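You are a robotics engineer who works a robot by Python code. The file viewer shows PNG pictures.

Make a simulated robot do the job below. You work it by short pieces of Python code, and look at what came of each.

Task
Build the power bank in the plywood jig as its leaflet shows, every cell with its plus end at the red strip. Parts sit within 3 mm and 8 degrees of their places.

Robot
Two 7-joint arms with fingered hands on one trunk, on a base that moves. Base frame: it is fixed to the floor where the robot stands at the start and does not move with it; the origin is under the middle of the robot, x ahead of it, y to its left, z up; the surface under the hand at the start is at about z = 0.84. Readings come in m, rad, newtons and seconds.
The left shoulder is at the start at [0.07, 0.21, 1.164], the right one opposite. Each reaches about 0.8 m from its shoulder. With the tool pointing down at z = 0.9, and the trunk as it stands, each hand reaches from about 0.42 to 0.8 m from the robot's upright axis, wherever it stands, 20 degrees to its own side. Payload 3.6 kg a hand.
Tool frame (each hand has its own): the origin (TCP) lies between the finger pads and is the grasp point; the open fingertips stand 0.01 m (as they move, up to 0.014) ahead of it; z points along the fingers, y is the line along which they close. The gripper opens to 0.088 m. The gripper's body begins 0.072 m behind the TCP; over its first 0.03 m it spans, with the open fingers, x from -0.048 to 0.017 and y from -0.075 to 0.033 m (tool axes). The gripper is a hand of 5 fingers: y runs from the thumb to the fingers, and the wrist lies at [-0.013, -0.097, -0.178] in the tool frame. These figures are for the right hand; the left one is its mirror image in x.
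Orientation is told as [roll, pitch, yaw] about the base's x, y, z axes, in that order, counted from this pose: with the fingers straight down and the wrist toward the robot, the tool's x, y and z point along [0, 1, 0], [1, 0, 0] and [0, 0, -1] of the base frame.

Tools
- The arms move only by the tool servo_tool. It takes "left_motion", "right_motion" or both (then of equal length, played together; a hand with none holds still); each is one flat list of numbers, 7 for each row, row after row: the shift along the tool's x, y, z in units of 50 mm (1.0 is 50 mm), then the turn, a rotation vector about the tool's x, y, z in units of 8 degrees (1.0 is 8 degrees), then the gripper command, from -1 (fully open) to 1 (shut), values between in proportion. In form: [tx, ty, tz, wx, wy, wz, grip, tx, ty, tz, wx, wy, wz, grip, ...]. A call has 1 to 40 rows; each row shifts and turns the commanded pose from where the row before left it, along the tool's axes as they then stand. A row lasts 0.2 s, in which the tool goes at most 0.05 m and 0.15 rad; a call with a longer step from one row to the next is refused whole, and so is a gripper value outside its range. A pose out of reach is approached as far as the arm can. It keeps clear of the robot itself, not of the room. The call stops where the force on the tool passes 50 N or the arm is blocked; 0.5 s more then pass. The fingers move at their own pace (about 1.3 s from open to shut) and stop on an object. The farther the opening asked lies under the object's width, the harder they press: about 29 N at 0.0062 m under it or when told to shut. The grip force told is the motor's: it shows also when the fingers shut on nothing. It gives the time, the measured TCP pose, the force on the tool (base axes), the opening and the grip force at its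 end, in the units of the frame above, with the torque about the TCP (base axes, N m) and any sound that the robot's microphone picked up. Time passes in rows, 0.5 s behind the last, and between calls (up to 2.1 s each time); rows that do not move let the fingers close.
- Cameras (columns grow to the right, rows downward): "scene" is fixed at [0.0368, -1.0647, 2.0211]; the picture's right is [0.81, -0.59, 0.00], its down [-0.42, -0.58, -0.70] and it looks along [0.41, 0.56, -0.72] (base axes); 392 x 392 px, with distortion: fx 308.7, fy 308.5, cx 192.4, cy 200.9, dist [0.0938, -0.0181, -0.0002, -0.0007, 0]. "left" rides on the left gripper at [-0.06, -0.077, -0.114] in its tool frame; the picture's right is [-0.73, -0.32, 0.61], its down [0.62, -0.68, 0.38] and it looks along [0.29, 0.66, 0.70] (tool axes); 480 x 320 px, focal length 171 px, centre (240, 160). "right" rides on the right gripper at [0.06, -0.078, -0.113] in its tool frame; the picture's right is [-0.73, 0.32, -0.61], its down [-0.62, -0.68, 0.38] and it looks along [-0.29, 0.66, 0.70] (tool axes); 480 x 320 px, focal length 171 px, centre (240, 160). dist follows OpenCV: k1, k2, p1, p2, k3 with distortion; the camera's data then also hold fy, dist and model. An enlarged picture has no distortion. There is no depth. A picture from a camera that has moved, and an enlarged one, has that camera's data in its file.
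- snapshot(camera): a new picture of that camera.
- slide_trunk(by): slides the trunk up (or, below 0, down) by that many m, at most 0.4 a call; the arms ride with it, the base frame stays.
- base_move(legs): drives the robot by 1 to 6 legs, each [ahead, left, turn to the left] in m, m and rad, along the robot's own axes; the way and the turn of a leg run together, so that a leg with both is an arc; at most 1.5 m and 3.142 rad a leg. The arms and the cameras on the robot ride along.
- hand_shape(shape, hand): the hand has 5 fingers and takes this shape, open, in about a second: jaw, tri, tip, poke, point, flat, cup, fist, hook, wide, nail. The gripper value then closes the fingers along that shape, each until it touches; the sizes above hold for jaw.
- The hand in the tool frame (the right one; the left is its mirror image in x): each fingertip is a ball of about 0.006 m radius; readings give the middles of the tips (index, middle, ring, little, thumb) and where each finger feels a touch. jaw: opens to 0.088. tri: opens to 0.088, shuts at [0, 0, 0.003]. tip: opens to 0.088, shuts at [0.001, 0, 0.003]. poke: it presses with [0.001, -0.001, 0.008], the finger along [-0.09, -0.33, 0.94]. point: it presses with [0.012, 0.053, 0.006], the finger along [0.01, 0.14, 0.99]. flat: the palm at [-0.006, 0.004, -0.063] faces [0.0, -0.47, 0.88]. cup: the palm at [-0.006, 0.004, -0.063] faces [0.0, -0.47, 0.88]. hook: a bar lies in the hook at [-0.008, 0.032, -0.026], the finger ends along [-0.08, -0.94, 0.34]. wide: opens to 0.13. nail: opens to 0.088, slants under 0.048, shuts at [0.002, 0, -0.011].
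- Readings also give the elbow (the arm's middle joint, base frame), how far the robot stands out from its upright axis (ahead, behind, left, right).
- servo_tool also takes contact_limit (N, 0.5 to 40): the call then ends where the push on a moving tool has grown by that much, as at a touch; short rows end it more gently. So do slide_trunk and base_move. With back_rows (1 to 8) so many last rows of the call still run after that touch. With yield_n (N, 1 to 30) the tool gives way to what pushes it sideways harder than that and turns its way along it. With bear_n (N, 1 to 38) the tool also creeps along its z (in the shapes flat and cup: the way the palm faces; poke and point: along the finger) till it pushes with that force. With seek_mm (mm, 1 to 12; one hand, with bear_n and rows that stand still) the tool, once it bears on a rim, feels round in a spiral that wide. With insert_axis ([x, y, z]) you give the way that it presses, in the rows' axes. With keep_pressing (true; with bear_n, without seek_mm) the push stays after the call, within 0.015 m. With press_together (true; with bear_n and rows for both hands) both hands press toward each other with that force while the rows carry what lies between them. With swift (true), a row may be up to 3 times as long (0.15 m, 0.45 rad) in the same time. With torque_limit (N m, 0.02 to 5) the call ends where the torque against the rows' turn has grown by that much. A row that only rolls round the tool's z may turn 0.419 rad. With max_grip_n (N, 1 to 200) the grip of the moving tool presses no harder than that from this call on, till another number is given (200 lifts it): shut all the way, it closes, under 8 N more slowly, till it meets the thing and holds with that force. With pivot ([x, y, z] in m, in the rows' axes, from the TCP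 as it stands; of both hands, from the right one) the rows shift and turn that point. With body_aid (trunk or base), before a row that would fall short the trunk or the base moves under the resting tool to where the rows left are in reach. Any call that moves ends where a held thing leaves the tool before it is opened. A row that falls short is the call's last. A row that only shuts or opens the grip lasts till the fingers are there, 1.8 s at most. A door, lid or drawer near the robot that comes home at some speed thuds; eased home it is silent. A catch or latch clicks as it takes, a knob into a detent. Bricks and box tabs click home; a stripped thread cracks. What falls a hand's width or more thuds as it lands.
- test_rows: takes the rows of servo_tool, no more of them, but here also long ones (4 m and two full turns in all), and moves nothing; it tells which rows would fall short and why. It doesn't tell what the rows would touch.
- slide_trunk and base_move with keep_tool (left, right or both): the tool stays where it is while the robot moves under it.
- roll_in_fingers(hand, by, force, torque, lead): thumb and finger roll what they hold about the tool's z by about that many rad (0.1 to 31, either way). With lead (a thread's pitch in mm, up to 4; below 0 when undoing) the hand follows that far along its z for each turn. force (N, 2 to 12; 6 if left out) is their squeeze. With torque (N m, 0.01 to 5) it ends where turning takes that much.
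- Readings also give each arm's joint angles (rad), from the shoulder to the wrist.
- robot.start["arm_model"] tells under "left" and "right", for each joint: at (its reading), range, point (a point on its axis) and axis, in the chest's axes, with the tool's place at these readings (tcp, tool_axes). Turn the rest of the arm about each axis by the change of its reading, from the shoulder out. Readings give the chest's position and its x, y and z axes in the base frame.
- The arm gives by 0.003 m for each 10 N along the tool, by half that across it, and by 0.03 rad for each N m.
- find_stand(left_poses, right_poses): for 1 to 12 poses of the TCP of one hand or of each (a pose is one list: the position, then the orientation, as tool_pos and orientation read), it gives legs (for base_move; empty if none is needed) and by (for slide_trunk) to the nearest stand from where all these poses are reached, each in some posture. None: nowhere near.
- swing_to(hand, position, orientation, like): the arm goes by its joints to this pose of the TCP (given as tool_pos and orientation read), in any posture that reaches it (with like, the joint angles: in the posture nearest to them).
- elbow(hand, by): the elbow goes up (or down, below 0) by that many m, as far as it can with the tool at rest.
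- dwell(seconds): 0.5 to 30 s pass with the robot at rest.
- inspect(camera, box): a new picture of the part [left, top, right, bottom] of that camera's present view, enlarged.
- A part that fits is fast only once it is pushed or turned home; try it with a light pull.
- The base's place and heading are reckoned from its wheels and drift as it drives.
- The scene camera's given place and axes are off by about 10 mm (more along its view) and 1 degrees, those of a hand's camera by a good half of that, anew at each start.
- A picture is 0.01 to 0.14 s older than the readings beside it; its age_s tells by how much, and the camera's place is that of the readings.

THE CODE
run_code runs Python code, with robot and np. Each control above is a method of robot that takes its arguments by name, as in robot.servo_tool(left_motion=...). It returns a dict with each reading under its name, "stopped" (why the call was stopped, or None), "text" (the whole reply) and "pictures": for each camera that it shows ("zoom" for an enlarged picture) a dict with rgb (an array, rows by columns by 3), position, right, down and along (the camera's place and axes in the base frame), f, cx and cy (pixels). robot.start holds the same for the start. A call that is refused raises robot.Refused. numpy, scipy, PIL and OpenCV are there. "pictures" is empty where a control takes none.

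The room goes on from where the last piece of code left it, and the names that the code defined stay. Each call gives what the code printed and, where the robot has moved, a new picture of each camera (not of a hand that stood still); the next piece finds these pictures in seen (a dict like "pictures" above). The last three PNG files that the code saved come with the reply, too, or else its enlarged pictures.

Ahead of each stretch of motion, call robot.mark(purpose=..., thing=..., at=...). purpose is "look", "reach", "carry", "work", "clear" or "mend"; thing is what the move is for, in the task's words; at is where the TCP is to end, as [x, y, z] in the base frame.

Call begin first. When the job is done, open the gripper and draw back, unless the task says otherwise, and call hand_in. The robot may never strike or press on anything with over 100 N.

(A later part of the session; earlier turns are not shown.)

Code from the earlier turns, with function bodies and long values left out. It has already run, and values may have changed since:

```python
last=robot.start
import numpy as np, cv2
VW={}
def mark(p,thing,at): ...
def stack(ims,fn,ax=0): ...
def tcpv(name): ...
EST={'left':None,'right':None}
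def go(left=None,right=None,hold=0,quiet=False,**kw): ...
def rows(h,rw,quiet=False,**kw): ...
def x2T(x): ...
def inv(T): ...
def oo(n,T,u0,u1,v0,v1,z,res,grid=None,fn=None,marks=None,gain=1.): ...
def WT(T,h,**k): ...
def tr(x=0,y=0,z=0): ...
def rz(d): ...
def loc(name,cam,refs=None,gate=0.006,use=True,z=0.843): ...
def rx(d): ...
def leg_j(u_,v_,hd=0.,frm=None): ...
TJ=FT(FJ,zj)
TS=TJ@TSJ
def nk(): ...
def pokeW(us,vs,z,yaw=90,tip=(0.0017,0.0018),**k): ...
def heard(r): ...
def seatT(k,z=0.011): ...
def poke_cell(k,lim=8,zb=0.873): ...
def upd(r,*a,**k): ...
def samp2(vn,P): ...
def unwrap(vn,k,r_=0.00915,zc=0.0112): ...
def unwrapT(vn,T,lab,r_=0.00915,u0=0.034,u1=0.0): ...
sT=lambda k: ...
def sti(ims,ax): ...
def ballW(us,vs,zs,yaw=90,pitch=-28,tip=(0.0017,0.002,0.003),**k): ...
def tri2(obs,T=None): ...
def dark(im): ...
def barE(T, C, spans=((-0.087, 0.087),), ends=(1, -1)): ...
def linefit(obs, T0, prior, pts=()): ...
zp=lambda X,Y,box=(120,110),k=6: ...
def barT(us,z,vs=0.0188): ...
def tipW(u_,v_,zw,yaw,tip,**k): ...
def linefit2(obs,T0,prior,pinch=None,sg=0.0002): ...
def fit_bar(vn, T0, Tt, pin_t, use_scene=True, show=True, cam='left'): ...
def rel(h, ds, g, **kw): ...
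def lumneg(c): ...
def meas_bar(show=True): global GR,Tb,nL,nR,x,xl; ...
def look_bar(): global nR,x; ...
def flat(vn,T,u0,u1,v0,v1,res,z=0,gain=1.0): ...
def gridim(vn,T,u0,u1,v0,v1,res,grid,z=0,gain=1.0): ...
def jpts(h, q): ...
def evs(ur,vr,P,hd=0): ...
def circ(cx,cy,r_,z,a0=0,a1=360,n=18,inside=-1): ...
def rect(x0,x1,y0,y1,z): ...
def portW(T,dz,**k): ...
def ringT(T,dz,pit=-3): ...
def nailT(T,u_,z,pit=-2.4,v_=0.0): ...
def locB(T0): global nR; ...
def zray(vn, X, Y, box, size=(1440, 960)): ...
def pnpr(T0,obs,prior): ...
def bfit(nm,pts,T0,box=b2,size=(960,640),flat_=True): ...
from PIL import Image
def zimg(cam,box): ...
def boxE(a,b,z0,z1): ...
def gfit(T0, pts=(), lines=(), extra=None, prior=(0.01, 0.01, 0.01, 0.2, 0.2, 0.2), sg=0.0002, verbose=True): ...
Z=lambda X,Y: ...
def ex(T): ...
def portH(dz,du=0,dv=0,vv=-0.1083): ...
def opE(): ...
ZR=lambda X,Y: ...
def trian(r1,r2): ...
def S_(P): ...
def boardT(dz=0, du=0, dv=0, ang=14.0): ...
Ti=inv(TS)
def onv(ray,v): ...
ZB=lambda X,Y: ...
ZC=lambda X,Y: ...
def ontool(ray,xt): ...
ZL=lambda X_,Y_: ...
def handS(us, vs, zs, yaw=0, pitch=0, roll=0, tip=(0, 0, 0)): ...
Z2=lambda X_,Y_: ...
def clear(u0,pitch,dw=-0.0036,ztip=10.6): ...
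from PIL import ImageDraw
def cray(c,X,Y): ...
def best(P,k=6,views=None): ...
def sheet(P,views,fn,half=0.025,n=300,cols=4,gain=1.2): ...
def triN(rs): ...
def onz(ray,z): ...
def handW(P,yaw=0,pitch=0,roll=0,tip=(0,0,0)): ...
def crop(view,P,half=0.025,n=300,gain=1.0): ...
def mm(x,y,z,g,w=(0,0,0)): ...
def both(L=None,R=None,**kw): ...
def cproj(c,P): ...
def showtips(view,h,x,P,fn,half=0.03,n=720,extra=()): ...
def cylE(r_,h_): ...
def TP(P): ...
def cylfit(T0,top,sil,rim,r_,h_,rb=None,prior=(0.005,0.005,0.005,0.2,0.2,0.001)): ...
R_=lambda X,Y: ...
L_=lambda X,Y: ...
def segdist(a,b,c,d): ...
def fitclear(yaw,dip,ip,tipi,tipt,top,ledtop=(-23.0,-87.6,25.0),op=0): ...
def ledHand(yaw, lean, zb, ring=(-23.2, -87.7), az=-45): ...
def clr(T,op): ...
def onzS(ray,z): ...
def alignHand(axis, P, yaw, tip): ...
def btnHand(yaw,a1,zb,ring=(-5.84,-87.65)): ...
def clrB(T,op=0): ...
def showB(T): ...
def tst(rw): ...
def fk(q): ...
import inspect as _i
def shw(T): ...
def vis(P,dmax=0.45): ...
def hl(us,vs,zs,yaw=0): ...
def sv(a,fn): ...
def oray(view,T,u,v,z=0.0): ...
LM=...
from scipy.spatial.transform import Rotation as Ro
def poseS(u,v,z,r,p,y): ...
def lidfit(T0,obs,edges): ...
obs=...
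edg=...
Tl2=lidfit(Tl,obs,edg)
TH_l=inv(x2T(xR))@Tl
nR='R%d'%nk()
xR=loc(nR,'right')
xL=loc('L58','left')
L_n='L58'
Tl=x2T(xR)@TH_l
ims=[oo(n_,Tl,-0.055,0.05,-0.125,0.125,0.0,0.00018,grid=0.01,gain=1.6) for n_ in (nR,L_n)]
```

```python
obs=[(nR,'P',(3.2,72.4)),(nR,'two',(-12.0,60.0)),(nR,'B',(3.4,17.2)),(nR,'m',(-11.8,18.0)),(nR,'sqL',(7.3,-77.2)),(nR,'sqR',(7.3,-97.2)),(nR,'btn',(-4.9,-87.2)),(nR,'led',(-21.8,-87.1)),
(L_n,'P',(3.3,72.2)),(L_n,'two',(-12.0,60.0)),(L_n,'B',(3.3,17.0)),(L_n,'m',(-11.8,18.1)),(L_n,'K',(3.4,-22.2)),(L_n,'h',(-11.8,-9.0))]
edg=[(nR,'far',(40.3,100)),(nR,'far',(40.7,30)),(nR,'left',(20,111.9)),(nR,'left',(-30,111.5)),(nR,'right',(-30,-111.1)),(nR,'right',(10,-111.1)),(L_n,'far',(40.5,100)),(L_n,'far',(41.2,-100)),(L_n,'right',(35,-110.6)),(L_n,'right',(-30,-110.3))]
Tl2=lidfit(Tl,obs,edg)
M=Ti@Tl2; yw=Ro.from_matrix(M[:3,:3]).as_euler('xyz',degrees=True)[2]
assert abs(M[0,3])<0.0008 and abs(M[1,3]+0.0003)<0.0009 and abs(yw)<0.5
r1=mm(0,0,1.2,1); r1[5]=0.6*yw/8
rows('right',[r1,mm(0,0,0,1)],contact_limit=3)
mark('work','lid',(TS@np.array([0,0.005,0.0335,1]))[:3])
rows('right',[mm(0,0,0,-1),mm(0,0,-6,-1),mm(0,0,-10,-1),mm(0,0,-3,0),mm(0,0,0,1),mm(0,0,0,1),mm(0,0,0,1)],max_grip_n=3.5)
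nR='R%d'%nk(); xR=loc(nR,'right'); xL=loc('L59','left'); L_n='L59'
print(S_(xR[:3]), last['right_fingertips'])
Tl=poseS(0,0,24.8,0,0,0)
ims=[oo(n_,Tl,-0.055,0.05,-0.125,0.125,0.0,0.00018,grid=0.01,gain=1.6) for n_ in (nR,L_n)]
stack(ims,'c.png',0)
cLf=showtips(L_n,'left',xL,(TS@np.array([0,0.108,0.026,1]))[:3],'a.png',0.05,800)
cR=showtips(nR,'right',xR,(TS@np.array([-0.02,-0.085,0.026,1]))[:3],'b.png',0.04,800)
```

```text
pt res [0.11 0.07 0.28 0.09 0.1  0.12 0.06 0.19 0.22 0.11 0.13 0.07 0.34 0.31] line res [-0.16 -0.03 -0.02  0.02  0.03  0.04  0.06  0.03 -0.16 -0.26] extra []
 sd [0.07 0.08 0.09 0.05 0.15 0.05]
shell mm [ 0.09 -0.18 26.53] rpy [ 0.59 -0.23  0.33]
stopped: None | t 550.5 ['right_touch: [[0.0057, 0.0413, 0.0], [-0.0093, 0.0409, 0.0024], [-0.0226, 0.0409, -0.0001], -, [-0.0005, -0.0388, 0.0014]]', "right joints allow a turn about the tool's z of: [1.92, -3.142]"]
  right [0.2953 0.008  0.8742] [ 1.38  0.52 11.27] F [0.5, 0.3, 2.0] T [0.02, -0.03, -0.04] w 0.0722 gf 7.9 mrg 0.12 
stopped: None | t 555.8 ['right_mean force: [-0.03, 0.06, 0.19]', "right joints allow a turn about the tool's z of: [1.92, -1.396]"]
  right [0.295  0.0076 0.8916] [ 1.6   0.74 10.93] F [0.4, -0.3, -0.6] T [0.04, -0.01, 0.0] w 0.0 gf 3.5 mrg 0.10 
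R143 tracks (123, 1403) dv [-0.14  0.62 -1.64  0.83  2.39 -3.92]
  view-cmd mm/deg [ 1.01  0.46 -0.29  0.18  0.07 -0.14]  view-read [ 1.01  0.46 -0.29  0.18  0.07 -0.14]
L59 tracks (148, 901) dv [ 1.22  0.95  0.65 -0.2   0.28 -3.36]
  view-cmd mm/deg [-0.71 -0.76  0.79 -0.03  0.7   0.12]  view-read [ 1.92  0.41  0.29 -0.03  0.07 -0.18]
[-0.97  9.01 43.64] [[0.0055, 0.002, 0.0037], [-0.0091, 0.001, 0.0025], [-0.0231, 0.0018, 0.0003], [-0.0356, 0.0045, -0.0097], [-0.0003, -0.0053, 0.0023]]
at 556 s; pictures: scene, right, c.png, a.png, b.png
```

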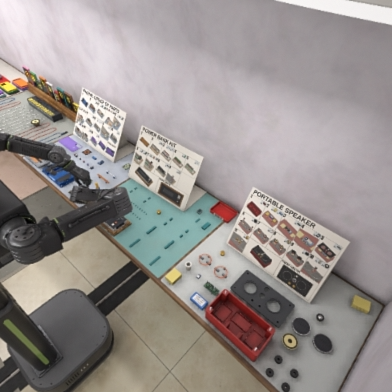

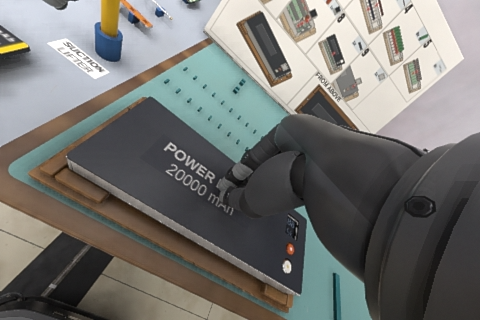

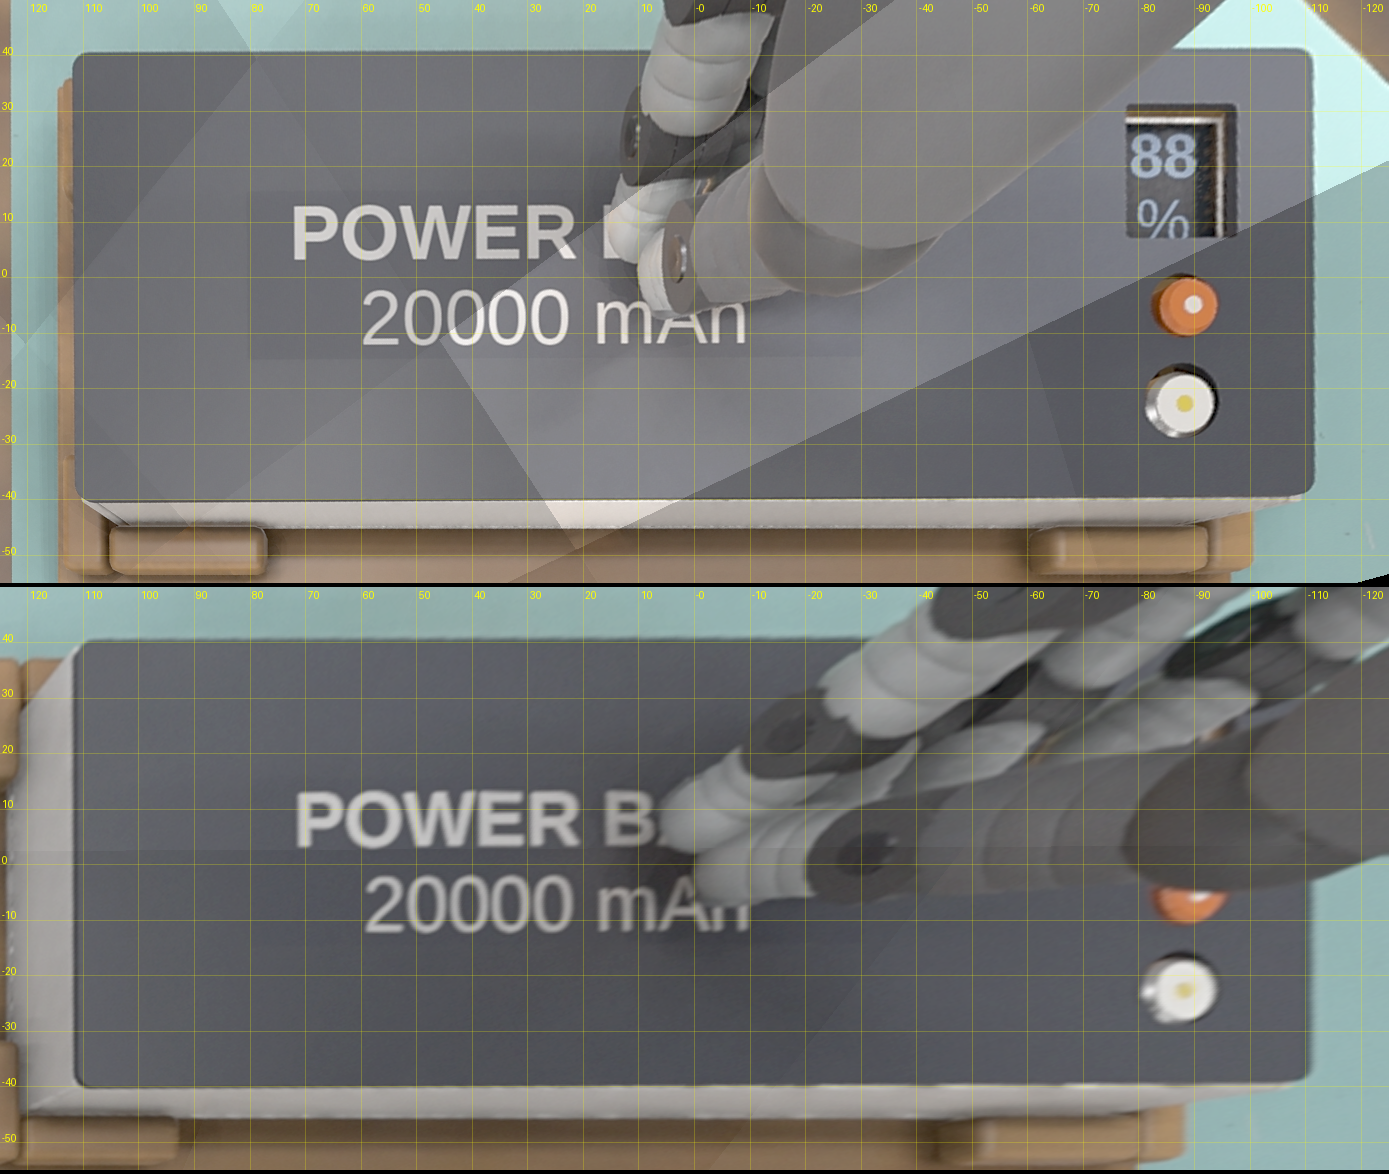

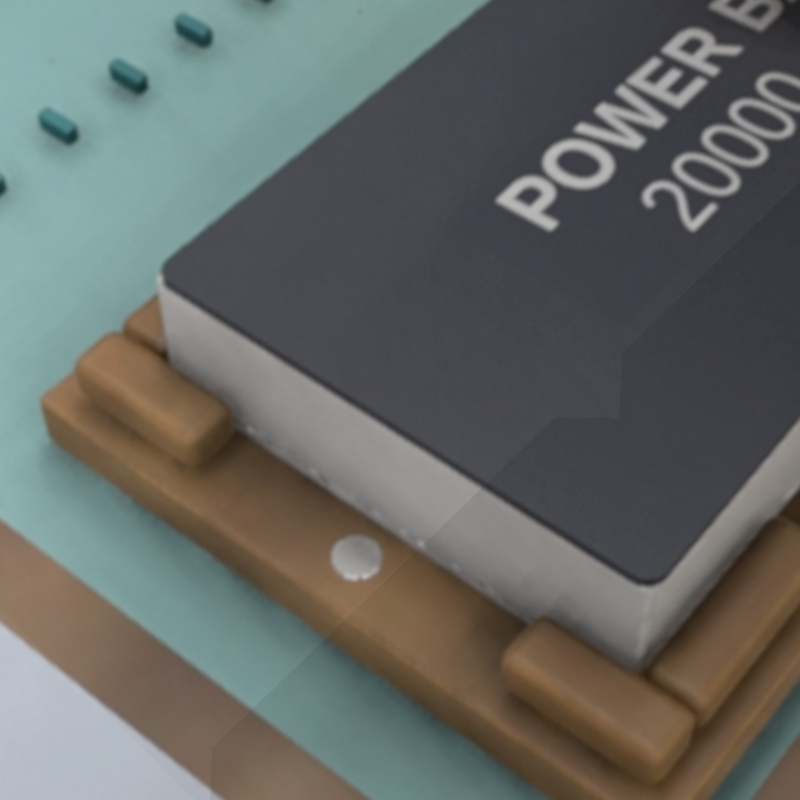

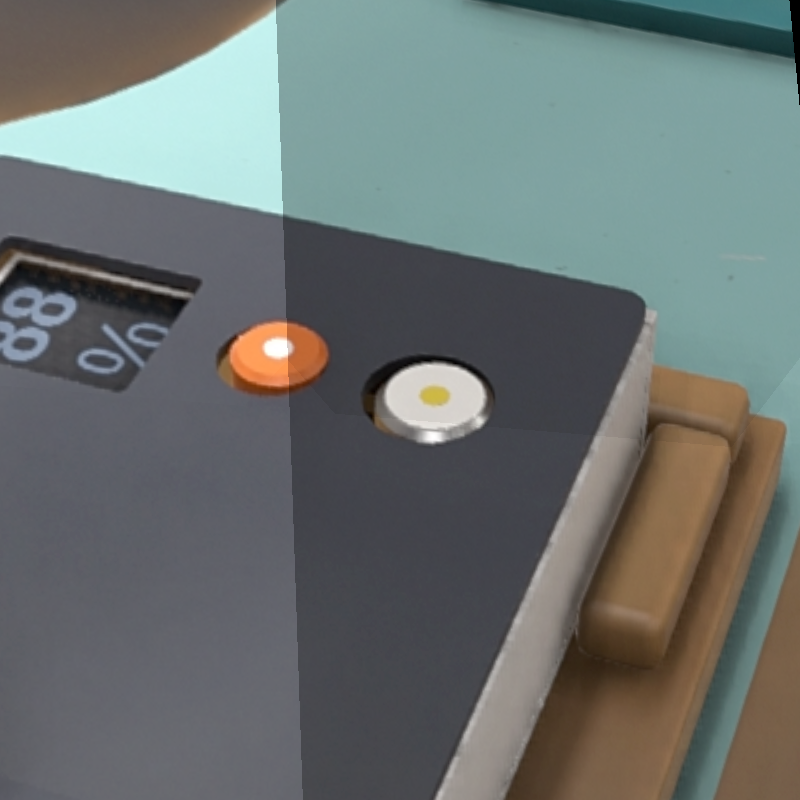

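```python
rel('right',[(0.5,-2,-4.5),(0.3,-1,-3.8)],1)
r=rows('right',[mm(0,0,0,1)]*6,bear_n=10)
```

```text
>>> HEARD 556.6 ['heard: snap']
stopped: None | t 556.6 ['right_touch: [-, -, -, -, [0.0013, -0.0056, 0.0069]]', 'heard: snap', "right joints allow a turn about the tool's z of: [1.92, -1.396]"]
  right [0.2974 0.0034 0.8851] [ 1.6   0.63 10.93] F [-0.3, 0.3, 3.2] T [-0.02, 0.0, 0.0] w 0.0 gf 3.6 mrg 0.12 
stopped: None | t 557.9 ['right_mean force: [-0.67, -0.46, 8.72]', 'right_touch: [-, [-0.0058, -0.0009, 0.0069], -, -, [0.0026, -0.0061, 0.0075]]', "right joints allow a turn about the tool's z of: [1.92, -1.396]"]
  right [0.2974 0.0034 0.885 ] [ 1.78  0.69 10.93] F [-0.1, -0.8, 10.0] T [0.0, 0.07, -0.02] w 0.0 gf 3.4 mrg 0.12
at 558 s; pictures: scene, right
```

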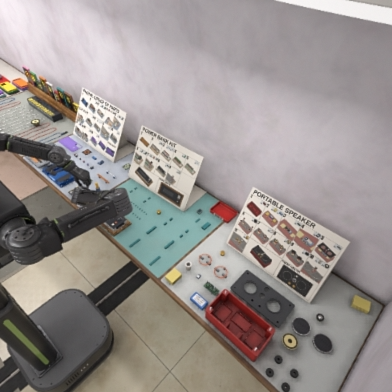

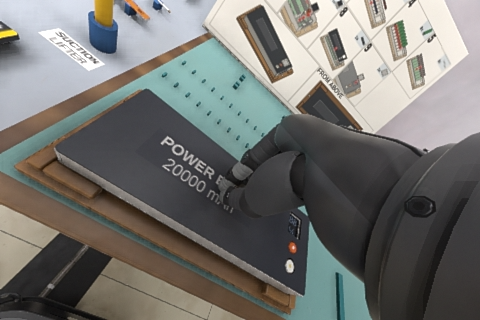

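```python
nR='R%d'%nk(); xR=loc(nR,'right'); xL=loc('L60','left'); L_n='L60'
print(S_(xR[:3]))
ims=[oo(n_,Tl,-0.055,0.05,-0.125,0.125,0.0,0.00018,grid=0.01,gain=1.6) for n_ in (nR,L_n)]
stack(ims,'c.png',0)
Pw=(TJ@np.array([0.335,-0.316,0.007,1]))[:3]
print(vis(Pw,0.42))
CW=sheet(Pw,['R124','R125','R126','R127','R128','R129','R137','R139'],'a.png',0.028,360,4,1.2)
```

```text
R144 tracks (120, 1481) dv [ 0.88  2.57 -0.23 -2.74  2.97 -4.2 ]
  view-cmd mm/deg [ 0.55  0.92 -0.46 -0.12  0.15 -0.28]  view-read [ 0.55  0.92 -0.46 -0.12  0.15 -0.28]
L60 tracks (145, 1208) dv [ 1.17  2.04 -0.07 -0.16 -0.73 -3.02]
  view-cmd mm/deg [-1.2  -1.31  0.04  0.01  0.61  0.2 ]  view-read [ 0.56  0.6  -0.76 -0.05  0.04 -0.16]
[ 0.21  4.99 36.87]
[(16, 0.42, 'R13'), (18, 0.35, 'R139'), (19, 0.35, 'R138'), (23, 0.28, 'R108'), (23, 0.36, 'R137'), (24, 0.23, 'R71'), (24, 0.29, 'R107'), (26, 0.29, 'R106'), (27, 0.24, 'R69'), (28, 0.24, 'R70'), (29, 0.25, 'R72'), (30, 0.31, 'R105'), (31, 0.22, 'R23'), (33, 0.18, 'L21'), (33, 0.37, 'L18'), (35, 0.19, 'L19'), (35, 0.2, 'R128'), (35, 0.2, 'R129'), (36, 0.19, 'L20'), (36, 0.31, 'R68'), (37, 0.21, 'R124'), (38, 0.21, 'R125'), (38, 0.24, 'R22'), (40, 0.22, 'R127'), (41, 0.19, 'R126')]
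at 558 s; pictures: c.png, a.png
```

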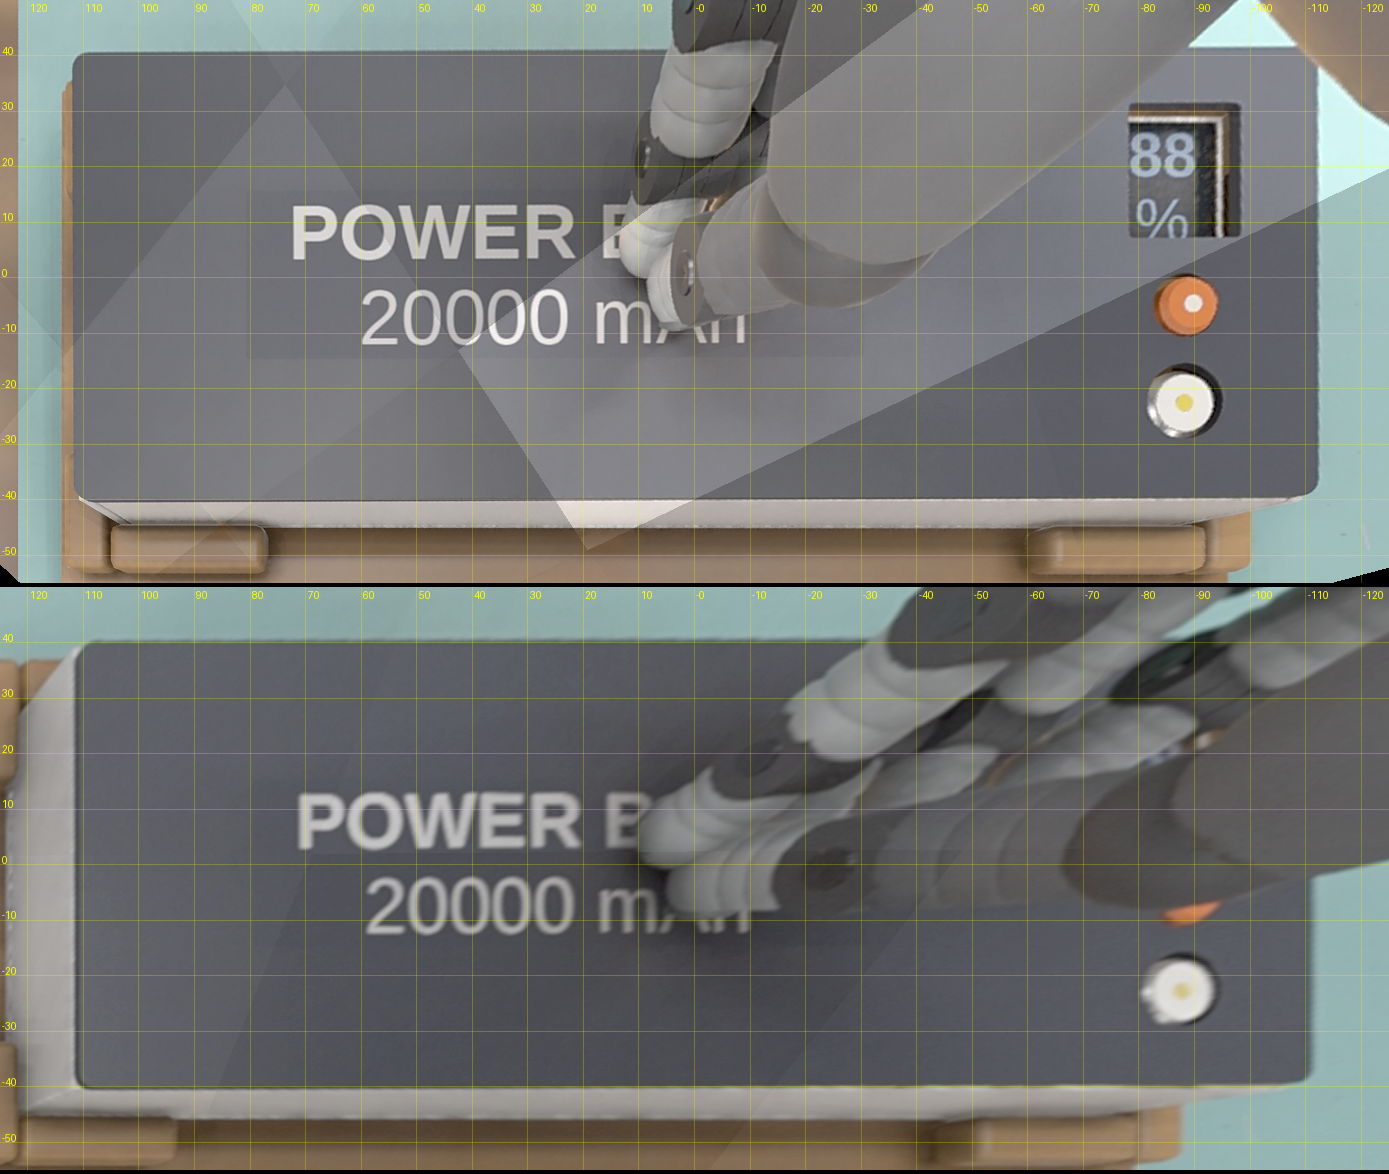

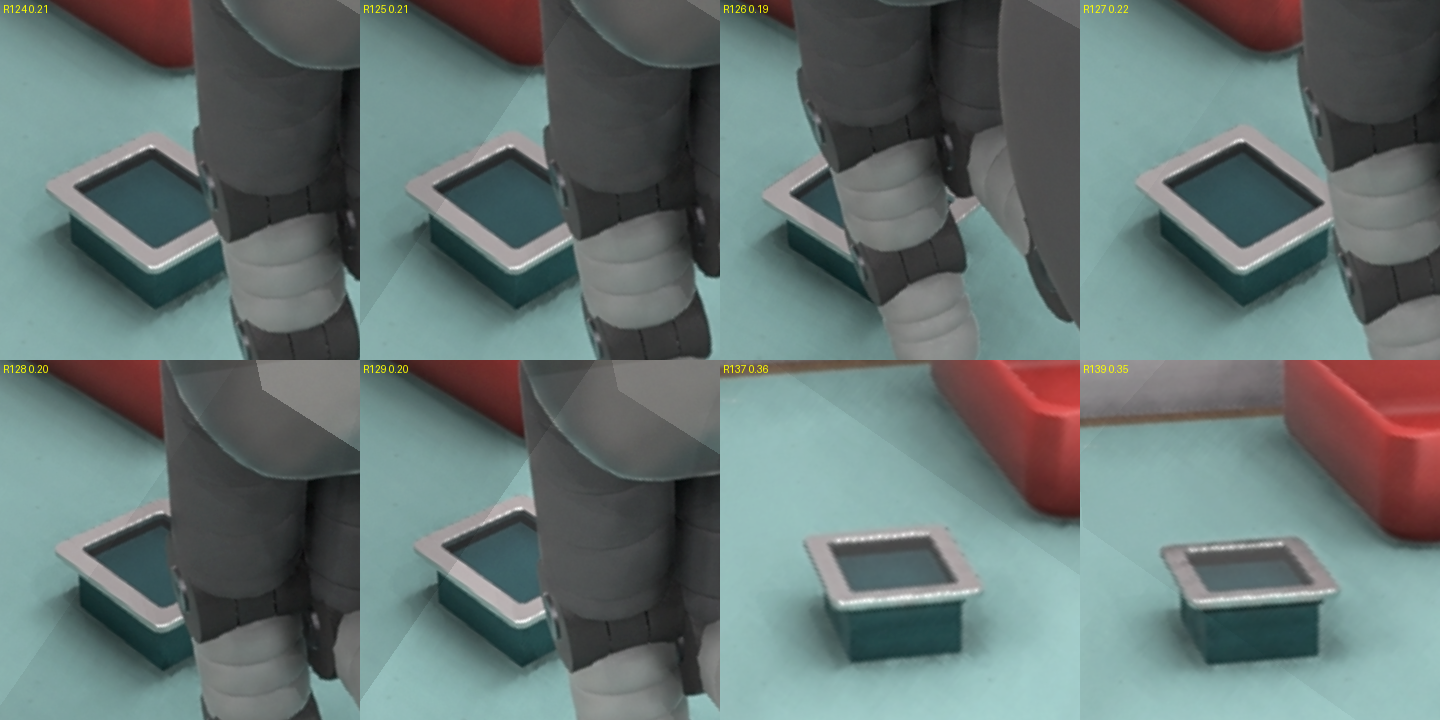

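```python
CW=sheet(Pw,['R137','R139','L18','L19','L20','L21','R22','R23','R68','R69','R70','R71'],'a.png',0.025,360,4,1.2)
```

```text
at 558 s; pictures: a.png
```

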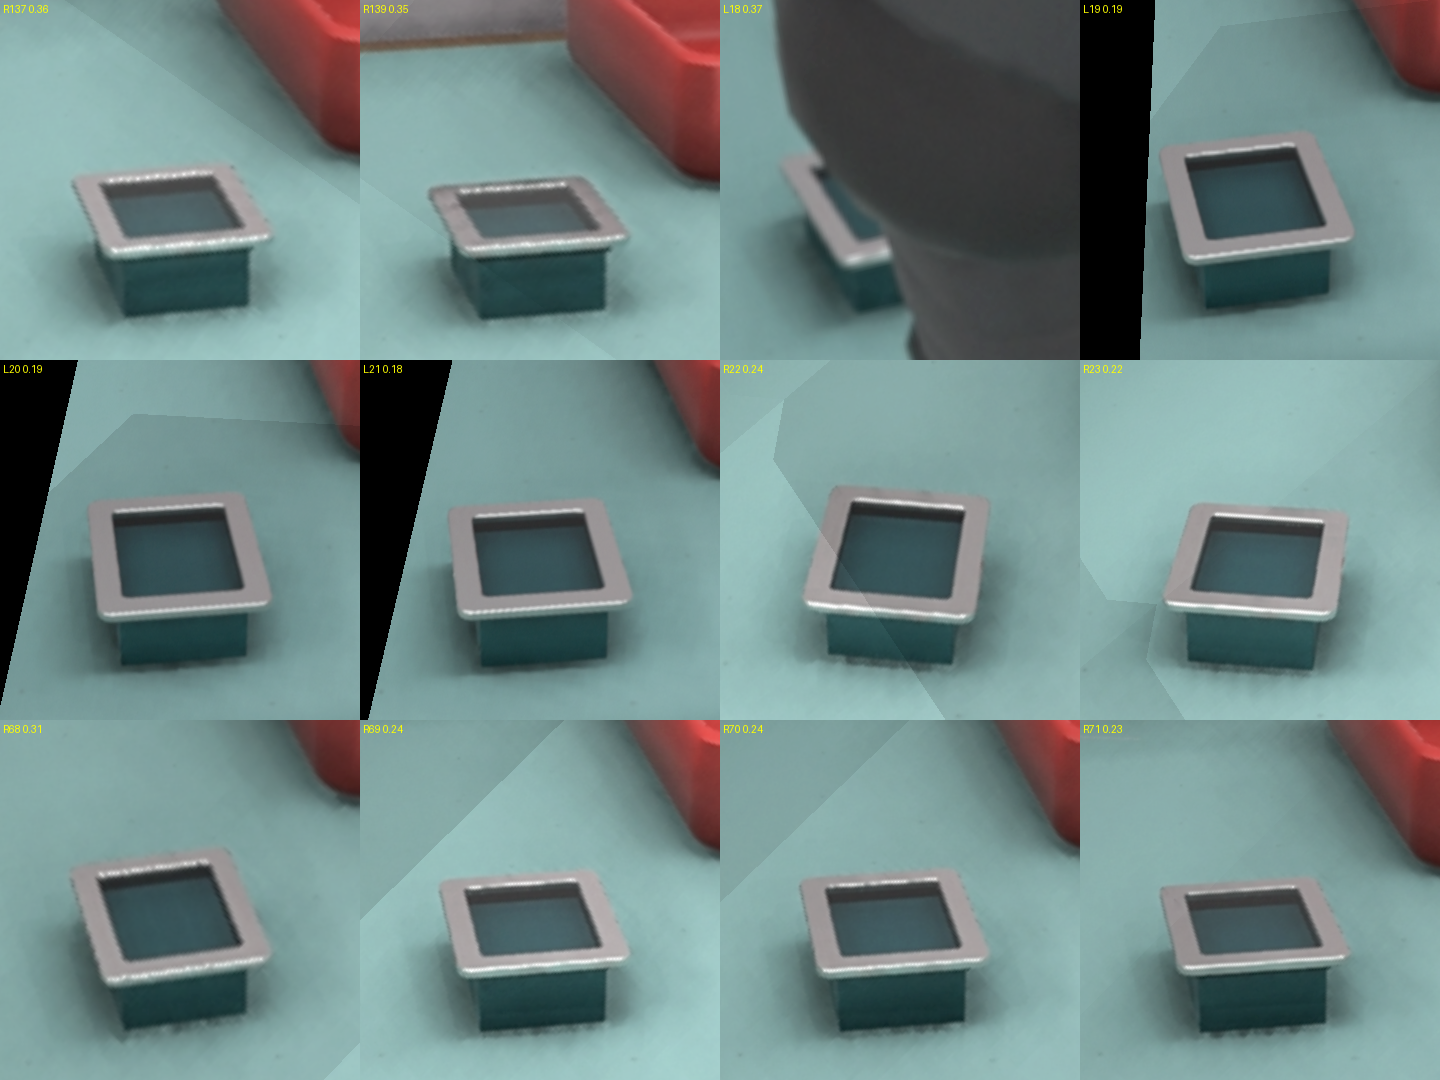

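```python
WO={'R137':[(100,181),(214,175),(241,228),(124,236)],'L19':[(104,155),(216,146),(246,226),(126,240)],'L20':[(112,151),(225,147),(244,231),(122,238)],
'R22':[(131,139),(246,147),(233,240),(110,231)],'R23':[(128,156),(244,161),(234,239),(111,232)],'R68':[(98,154),(210,141),(243,226),(126,242)],'R69':[(107,167),(221,162),(242,228),(122,235)]}
J_=lambda P:(inv(TJ)@np.r_[P,1])[:3]*1e3
cs=[]
for i in range(4):
    p,e=triN([cray(CW[n_],*WO[n_][i]) for n_ in WO]); cs.append(J_(p)); print(np.round(J_(p),1),e)
cs=np.array(cs); print(cs.mean(0))
zW=cs[:,2].mean()*1e-3
ims=[oo(n_,TJ,0.312,0.358,-0.338,-0.294,zW,0.0001,grid=0.005,gain=1.2) for n_ in ('L20','R22','R23')]
stack(ims,'a.png',1)
```

```text
[ 348.9 -307.1    2.7] [0.66 0.45 0.47 0.26 0.82 0.38 0.24]
[ 349.9 -324.2    1.8] [0.72 0.35 0.36 0.53 0.47 0.41 0.34]
[ 330.3 -324.1    1.1] [0.45 0.4  0.35 0.13 0.11 0.14 0.2 ]
[ 329.2 -307.1    2. ] [0.26 0.29 0.24 0.26 0.41 0.09 0.28]
[ 339.5495 -315.6309    1.8791]
at 558 s; pictures: a.png
```

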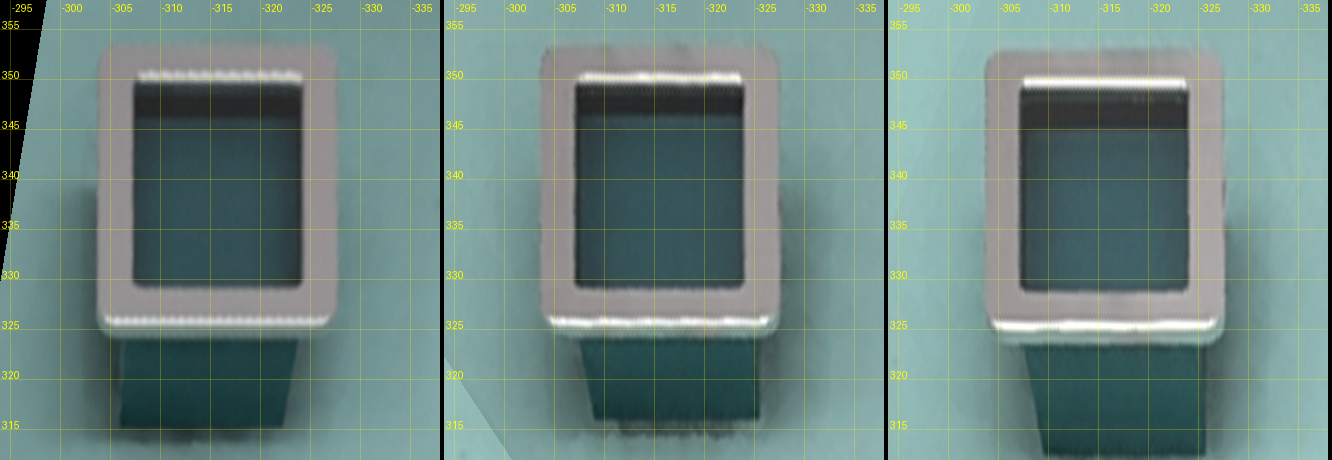

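```python
for n_ in VW:
    rd=VW[n_]['rd']
    try:
        if rd.get('right_shape')=='nail' or rd.get('left_shape')=='nail':
            h='right' if rd.get('right_shape')=='nail' else 'left'
            print(n_,h,rd[h+'_width'],rd[h+'_fingertips'][0],rd[h+'_fingertips'][4],rd.get(h+'_touch'))
    except Exception as e: print(n_,type(rd),e); break
seen_=set()
for n_ in VW:
    s_=VW[n_]['stand']
    if s_ not in seen_:
        seen_.add(s_); rd=VW[n_]['rd']
        try:
            b=rd['robot x, y, heading']; print(s_,n_,np.round(J_(np.r_[b[0],b[1],0])[:2]),round(np.degrees(b[2])-10.47,1), rd['chest position'][2])
        except Exception as e: print(s_,n_,'?')
```

```text
None, [0.0013, -0.0088, -0.0051]]
R64 left 0.0074 [-0.0036, 0.0082, -0.0096] [-0.0023, -0.013, -0.0107] [[-0.0007, 0.0057, -0.0049], None, None, None, [0.0019, -0.009, -0.0054]]
R65 left 0.0074 [-0.0036, 0.0082, -0.0096] [-0.0023, -0.013, -0.0107] [[0.0004, 0.0038, -0.0052], None, None, None, [0.0025, -0.0097, -0.005]]
R66 left 0.0074 [-0.0036, 0.0082, -0.0096] [-0.0023, -0.013, -0.0107] [[0.0008, 0.0054, -0.0051], None, None, None, [0.0024, -0.0091, -0.0054]]
R67 left 0.0074 [-0.0036, 0.0082, -0.0096] [-0.0023, -0.013, -0.0107] [[-0.0004, 0.0057, -0.0052], None, None, None, [0.0024, -0.0094, -0.0048]]
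R68 right 0.0877 [0.0004, 0.0486, 0.0012] [0.0001, -0.05, 0.0013] [[0.0006, -0.0006, 0.0058], None, None, None, None]
L8 right 0.0877 [0.0004, 0.0486, 0.0012] [0.0001, -0.05, 0.0013] [[0.0006, -0.0006, 0.0058], None, None, None, None]
R69 right 0.026 [0.002, 0.0182, -0.0101] [0.0006, -0.0199, -0.0122] [[0.0006, -0.0006, 0.0058], None, None, None, None]
L9 right 0.026 [0.002, 0.0182, -0.0101] [0.0006, -0.0199, -0.0122] [[0.0006, -0.0006, 0.0058], None, None, None, None]
S20 right 0.026 [0.002, 0.0182, -0.0101] [0.0006, -0.0199, -0.0122] [[0.0006, -0.0006, 0.0058], None, None, None, None]
L10 right 0.026 [0.002, 0.0182, -0.0101] [0.0006, -0.0199, -0.0122] [[0.0006, -0.0006, 0.0058], None, None, None, None]
S21 right 0.026 [0.002, 0.0182, -0.0101] [0.0006, -0.0199, -0.0122] [[0.0006, -0.0006, 0.0058], None, None, None, None]
L11 right 0.026 [0.002, 0.0182, -0.0101] [0.0006, -0.0199, -0.0122] [[0.0006, -0.0006, 0.0058], None, None, None, None]
L12 right 0.026 [0.002, 0.0182, -0.0101] [0.0006, -0.0199, -0.0122] [[0.0006, -0.0006, 0.0058], None, None, None, None]
L13 right 0.026 [0.002, 0.0182, -0.0101] [0.0006, -0.0199, -0.0122] [[0.0006, -0.0006, 0.0058], None, None, None, None]
S22 right 0.026 [0.002, 0.0182, -0.0101] [0.0006, -0.0199, -0.0122] [[0.0006, -0.0006, 0.0058], None, None, None, None]
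L14 right 0.026 [0.002, 0.0182, -0.0101] [0.0006, -0.0199, -0.0122] [[0.0006, -0.0006, 0.0058], None, None, None, None]
L15 right 0.026 [0.002, 0.0182, -0.0101] [0.0006, -0.0199, -0.0122] [[0.0006, -0.0006, 0.0058], None, None, None, None]
R70 right 0.026 [0.002, 0.0182, -0.0101] [0.0006, -0.0199, -0.0122] [[0.0006, -0.0006, 0.0058], None, None, None, None]
R71 right 0.0262 [0.002, 0.0182, -0.0101] [0.0006, -0.0199, -0.0122] [[0.0006, -0.0006, 0.0058], None, None, None, None]
R72 right 0.0078 [0.0028, 0.0091, -0.01] [0.0026, -0.0145, -0.0109] [[-0.0014, 0.0048, -0.0046], None, None, None, [-0.0003, -0.0087, -0.0059]]
R73 right 0.0076 [0.0028, 0.0091, -0.01] [0.0026, -0.0145, -0.0109] [[-0.0011, 0.0056, -0.0053], None, None, None, [-0.0022, -0.0094, -0.0046]]
L16 right 0.0076 [0.0028, 0.0091, -0.01] [0.0026, -0.0145, -0.0109] [[-0.0011, 0.0056, -0.0053], None, None, None, [-0.0022, -0.0094, -0.0046]]
R74 right 0.0076 [0.0028, 0.0091, -0.01] [0.0026, -0.0145, -0.0109] [[-0.0009, 0.0054, -0.0046], None, None, None, [-0.0012, -0.0089, -0.006]]
L17 right 0.0079 [0.0027, 0.0077, -0.0097] [0.0027, -0.0144, -0.0103] [[0.0001, 0.0042, -0.0049], None, None, None, [-0.0004, -0.0101, -0.0048]]
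R75 right 0.0076 [0.0028, 0.0091, -0.01] [0.0027, -0.0144, -0.0103] [[0.0002, 0.0055, -0.0048], None, None, None, [0.0007, -0.0098, -0.0052]]
R76 right 0.0077 [0.0027, 0.0077, -0.0097] [0.0027, -0.0144, -0.0103] [[0.0, 0.0054, -0.0051], None, None, None, [-0.0006, -0.0106, -0.0055]]
R77 right 0.0079 [0.0027, 0.0077, -0.0097] [0.0027, -0.0144, -0.0103] [[0.0001, 0.0042, -0.0049], None, None, None, [-0.0004, -0.0101, -0.0048]]
R78 right 0.0159 [0.0027, 0.0146, -0.0096] [0.0028, -0.0155, -0.01] [[-0.0006, 0.0048, -0.0051], None, None, None, [-0.0016, -0.0096, -0.0052]]
S23 right 0.0159 [0.0027, 0.0146, -0.0096] [0.0028, -0.0155, -0.01] [[-0.0006, 0.0048, -0.0051], None, None, None, [-0.0016, -0.0096, -0.0052]]
R86 right 0.0785 [0.0007, 0.0459, 0.003] [0.0005, -0.0461, 0.0021] [[0.0017, 0.0045, 0.0054], None, None, None, None]
R87 right 0.0421 [0.0008, 0.0269, -0.0109] [0.0009, -0.0265, -0.0116] [[0.0017, 0.0045, 0.0054], None, None, None, None]
R88 right 0.0421 [0.0008, 0.0269, -0.0109] [0.0004, -0.0269, -0.0116] [[0.0035, 0.0248, -0.0045], None, None, None, [-0.0031, -0.0231, -0.0052]]
R89 right 0.032 [0.0002, 0.0214, -0.0103] [0.001, -0.0246, -0.0107] [[-0.0034, 0.0193, -0.0045], None, None, None, [-0.0017, -0.0205, -0.0048]]
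R90 right 0.0318 [0.0002, 0.0214, -0.0103] [0.0, -0.0246, -0.0107] [[-0.0031, 0.0188, -0.0058], None, None, None, [-0.0042, -0.0204, -0.0053]]
R91 right 0.0254 [0.0026, 0.0171, -0.0118] [0.0013, -0.0195, -0.0098] [[0.0035, 0.0137, -0.0052], None, None, None, [0.0016, -0.016, -0.0062]]
Zb1 right 0.0254 [0.0026, 0.0171, -0.0118] [0.0013, -0.0195, -0.0098] [[0.0035, 0.0137, -0.0052], None, None, None, [0.0016, -0.016, -0.0062]]
R92 right 0.0416 [0.0, 0.0265, -0.0108] [0.001, -0.0276, -0.0104] [[0.0035, 0.0137, -0.0052], None, None, None, [0.0016, -0.016, -0.0062]]
R93 right 0.0427 [0.0, 0.0265, -0.0108] [0.0006, -0.0275, -0.0124] [[0.0033, 0.0256, -0.0046], None, None, None, [-0.003, -0.0241, -0.0041]]
R94 right 0.0423 [0.0, 0.0272, -0.0115] [-0.0004, -0.0278, -0.0122] [[0.0028, 0.0245, -0.0039], None, None, None, [-0.0021, -0.0236, -0.0047]]
R95 right 0.0319 [0.0009, 0.0216, -0.0096] [0.0019, -0.0239, -0.0114] [[-0.0023, 0.0184, -0.0043], None, None, None, [-0.0019, -0.0197, -0.005]]
R96 right 0.0319 [0.0009, 0.0216, -0.0096] [0.0019, -0.0239, -0.0114] [[-0.002, 0.0188, -0.0048], None, None, None, [-0.0019, -0.0203, -0.0044]]
R97 right 0.0319 [0.0009, 0.0216, -0.0096] [0.0019, -0.0239, -0.0114] [[-0.0021, 0.0191, -0.0062], None, None, None, [-0.0024, -0.0203, -0.0041]]
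R98 right 0.0328 [0.0024, 0.0223, -0.0109] [0.0019, -0.0239, -0.0114] [[-0.0022, 0.019, -0.006], None, None, None, [-0.0025, -0.0199, -0.0053]]
L22 right 0.0328 [0.0024, 0.0223, -0.0109] [0.0019, -0.0239, -0.0114] [[-0.0022, 0.019, -0.006], None, None, None, [-0.0025, -0.0199, -0.0053]]
L23 right 0.0328 [0.0024, 0.0223, -0.0109] [0.0019, -0.0239, -0.0114] [[-0.0018, 0.0181, -0.0064], None, None, None, [-0.0022, -0.0202, -0.0038]]
R99 right 0.0328 [0.0024, 0.0223, -0.0109] [0.0019, -0.0239, -0.0114] [[-0.0018, 0.0181, -0.0064], None, None, None, [-0.0022, -0.0202, -0.0038]]
L24 right 0.0328 [0.0024, 0.0223, -0.0109] [0.0019, -0.0239, -0.0114] [[-0.0024, 0.0178, -0.0061], None, None, None, [-0.0023, -0.02, -0.0052]]
L25 right 0.0316 [-0.0001, 0.0219, -0.0097] [0.0019, -0.0239, -0.0114] [[-0.0033, 0.0178, -0.0047], None, None, None, [-0.0034, -0.0201, -0.0036]]
L26 right 0.0315 [0.0014, 0.0203, -0.0095] [0.0007, -0.0243, -0.0109] [[-0.0036, 0.0181, -0.0047], None, None, None, [-0.0029, -0.0197, -0.0044]]
R100 right 0.0315 [0.0014, 0.0203, -0.0095] [0.0007, -0.0243, -0.0109] [[-0.0036, 0.0181, -0.0047], None, None, None, [-0.0029, -0.0197, -0.0044]]
R101 right 0.0315 [0.0014, 0.0203, -0.0095] [0.0007, -0.0243, -0.0109] [[-0.0027, 0.0187, -0.0052], None, None, None, [-0.0032, -0.0202, -0.0039]]
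R102 right 0.0312 [0.0014, 0.0203, -0.0095] [0.0007, -0.0243, -0.0109] [[-0.0014, 0.0172, -0.0051], None, None, None, [-0.0029, -0.0205, -0.0043]]
L27 right 0.0312 [0.0014, 0.0203, -0.0095] [0.0007, -0.0243, -0.0109] [[-0.0014, 0.0172, -0.0051], None, None, None, [-0.0029, -0.0205, -0.0043]]
R103 right 0.0405 [-0.0001, 0.0259, -0.0104] [0.0011, -0.0272, -0.0108] [[-0.0014, 0.0172, -0.0051], None, None, None, [-0.0029, -0.0205, -0.0043]]
L28 right 0.0073 [0.0017, 0.0104, -0.0099] [0.0031, -0.0094, -0.0124] [None, None, None, None, [0.0009, -0.0312, -0.0117]]
R104 right 0.0073 [0.0017, 0.0104, -0.0099] [0.0031, -0.0094, -0.0124] [None, None, None, None, [0.0009, -0.0312, -0.0117]]
0 L0 [-298.   55.] -10.4 1.1657
1 L1 [-395.  340.] 1.3 1.1653
2 L2 [-394.  885.] 0.9 1.1657
3 R7 [-409.  244.] 2.4 1.1655
4 R21 [-340.  121.] 1.8 1.2314
5 R30 [-456.   99.] 2.0 1.2428
6 R68 [-432.  -86.] 1.4 1.2349
7 R80 [-263. -567.] 7.6 1.2345
8 R98 [-475.  -17.] 2.7 1.2382
9 R125 [-469.  -14.] 2.6 1.2351
10 R126 [-443.  -17.] 2.7 1.2351
at 558 s; pictures: none, as the robot has not moved
```

```python
ims=[]
for vn,rn in [('R71','R71'),('R72','R72'),('R77','R77'),('R78','R78'),('L23','R99'),('L24',None),('L25',None),('L27','R102')]:
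    rd=VW[vn]['rd']
    if rn: X=x2T(tcpv(rn))
    else:
        X=x2T(tcpv('R100'))
    P=(X@np.array([0,0,-0.008,1]))[:3]
    im,c=crop(vn,P,0.032 if vn[0]=='R' else 0.04,360,1.3); I=Image.fromarray(im); d=ImageDraw.Draw(I)
    if rn:
        for t in (rd['right_fingertips'][0],rd['right_fingertips'][4]):
            q,s=cproj(c,(X@np.r_[t,1])[:3]); r_=0.006*s; d.ellipse([q[0]-r_,q[1]-r_,q[0]+r_,q[1]+r_],outline=(255,255,0))
    d.text((3,3),vn,fill=(255,255,0)); ims.append(np.array(I))
Image.fromarray(np.vstack([np.hstack(ims[:4]),np.hstack(ims[4:])])).save('a.png')
```

```text
at 558 s; pictures: a.png
```

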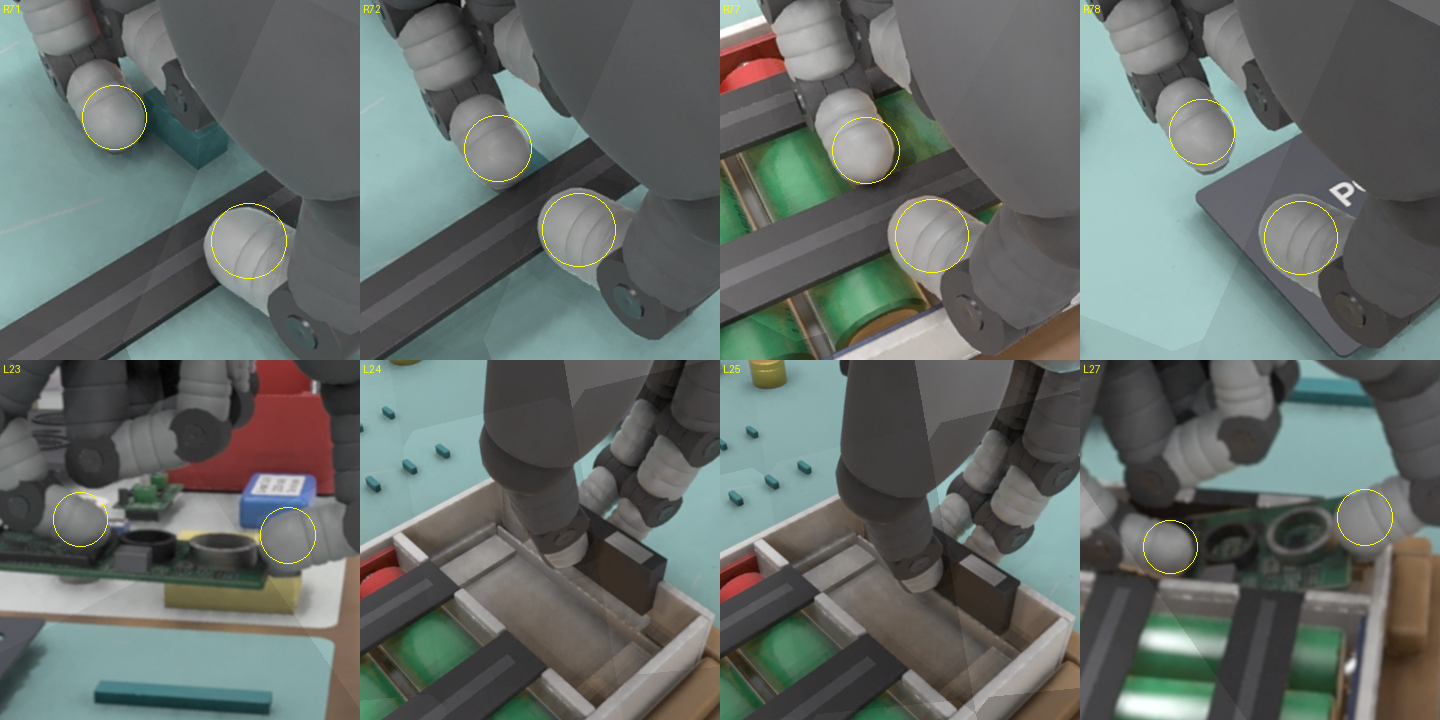

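```python
for n_ in ['R70','R71','R72','R73','R74','R75','R76','R77']:
    x=tcpv(n_); print(n_,np.round(J_(x[:3]),1),'shell',np.round(S_(x[:3]),1),np.round(np.degrees(x[3:]),1))
ims=[]
x=tcpv('R72'); X=x2T(x); Xh=X@rx(180)@rz(90) 
print(np.round(Xh,2))
for z in (-0.004,-0.006):
    ims.append(oo('R72',X,-0.03,0.05,-0.02,0.02,z,0.0001,grid=0.005,gain=1.5))
stack(ims,'a.png',1)
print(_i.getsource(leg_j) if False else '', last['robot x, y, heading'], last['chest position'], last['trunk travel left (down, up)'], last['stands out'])
print([f for f in ('w2x','x2w','x2r','w2b','b2w') if f in globals()])
```

```text
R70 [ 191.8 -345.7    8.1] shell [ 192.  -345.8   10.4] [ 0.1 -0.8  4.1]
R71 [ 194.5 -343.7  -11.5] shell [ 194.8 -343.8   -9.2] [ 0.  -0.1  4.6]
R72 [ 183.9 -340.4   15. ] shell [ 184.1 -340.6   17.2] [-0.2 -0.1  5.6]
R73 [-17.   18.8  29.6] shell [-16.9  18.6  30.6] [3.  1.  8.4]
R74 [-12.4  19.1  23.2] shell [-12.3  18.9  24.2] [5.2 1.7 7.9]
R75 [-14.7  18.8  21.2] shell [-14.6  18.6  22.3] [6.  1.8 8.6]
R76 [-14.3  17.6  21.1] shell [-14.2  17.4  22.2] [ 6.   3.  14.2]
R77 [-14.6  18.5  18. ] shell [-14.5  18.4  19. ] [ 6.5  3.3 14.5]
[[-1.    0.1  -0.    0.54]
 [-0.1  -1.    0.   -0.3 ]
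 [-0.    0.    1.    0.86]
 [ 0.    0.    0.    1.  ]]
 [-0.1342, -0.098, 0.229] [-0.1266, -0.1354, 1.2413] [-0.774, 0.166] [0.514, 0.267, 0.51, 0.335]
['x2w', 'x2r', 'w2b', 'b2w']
at 558 s; pictures: a.png
```

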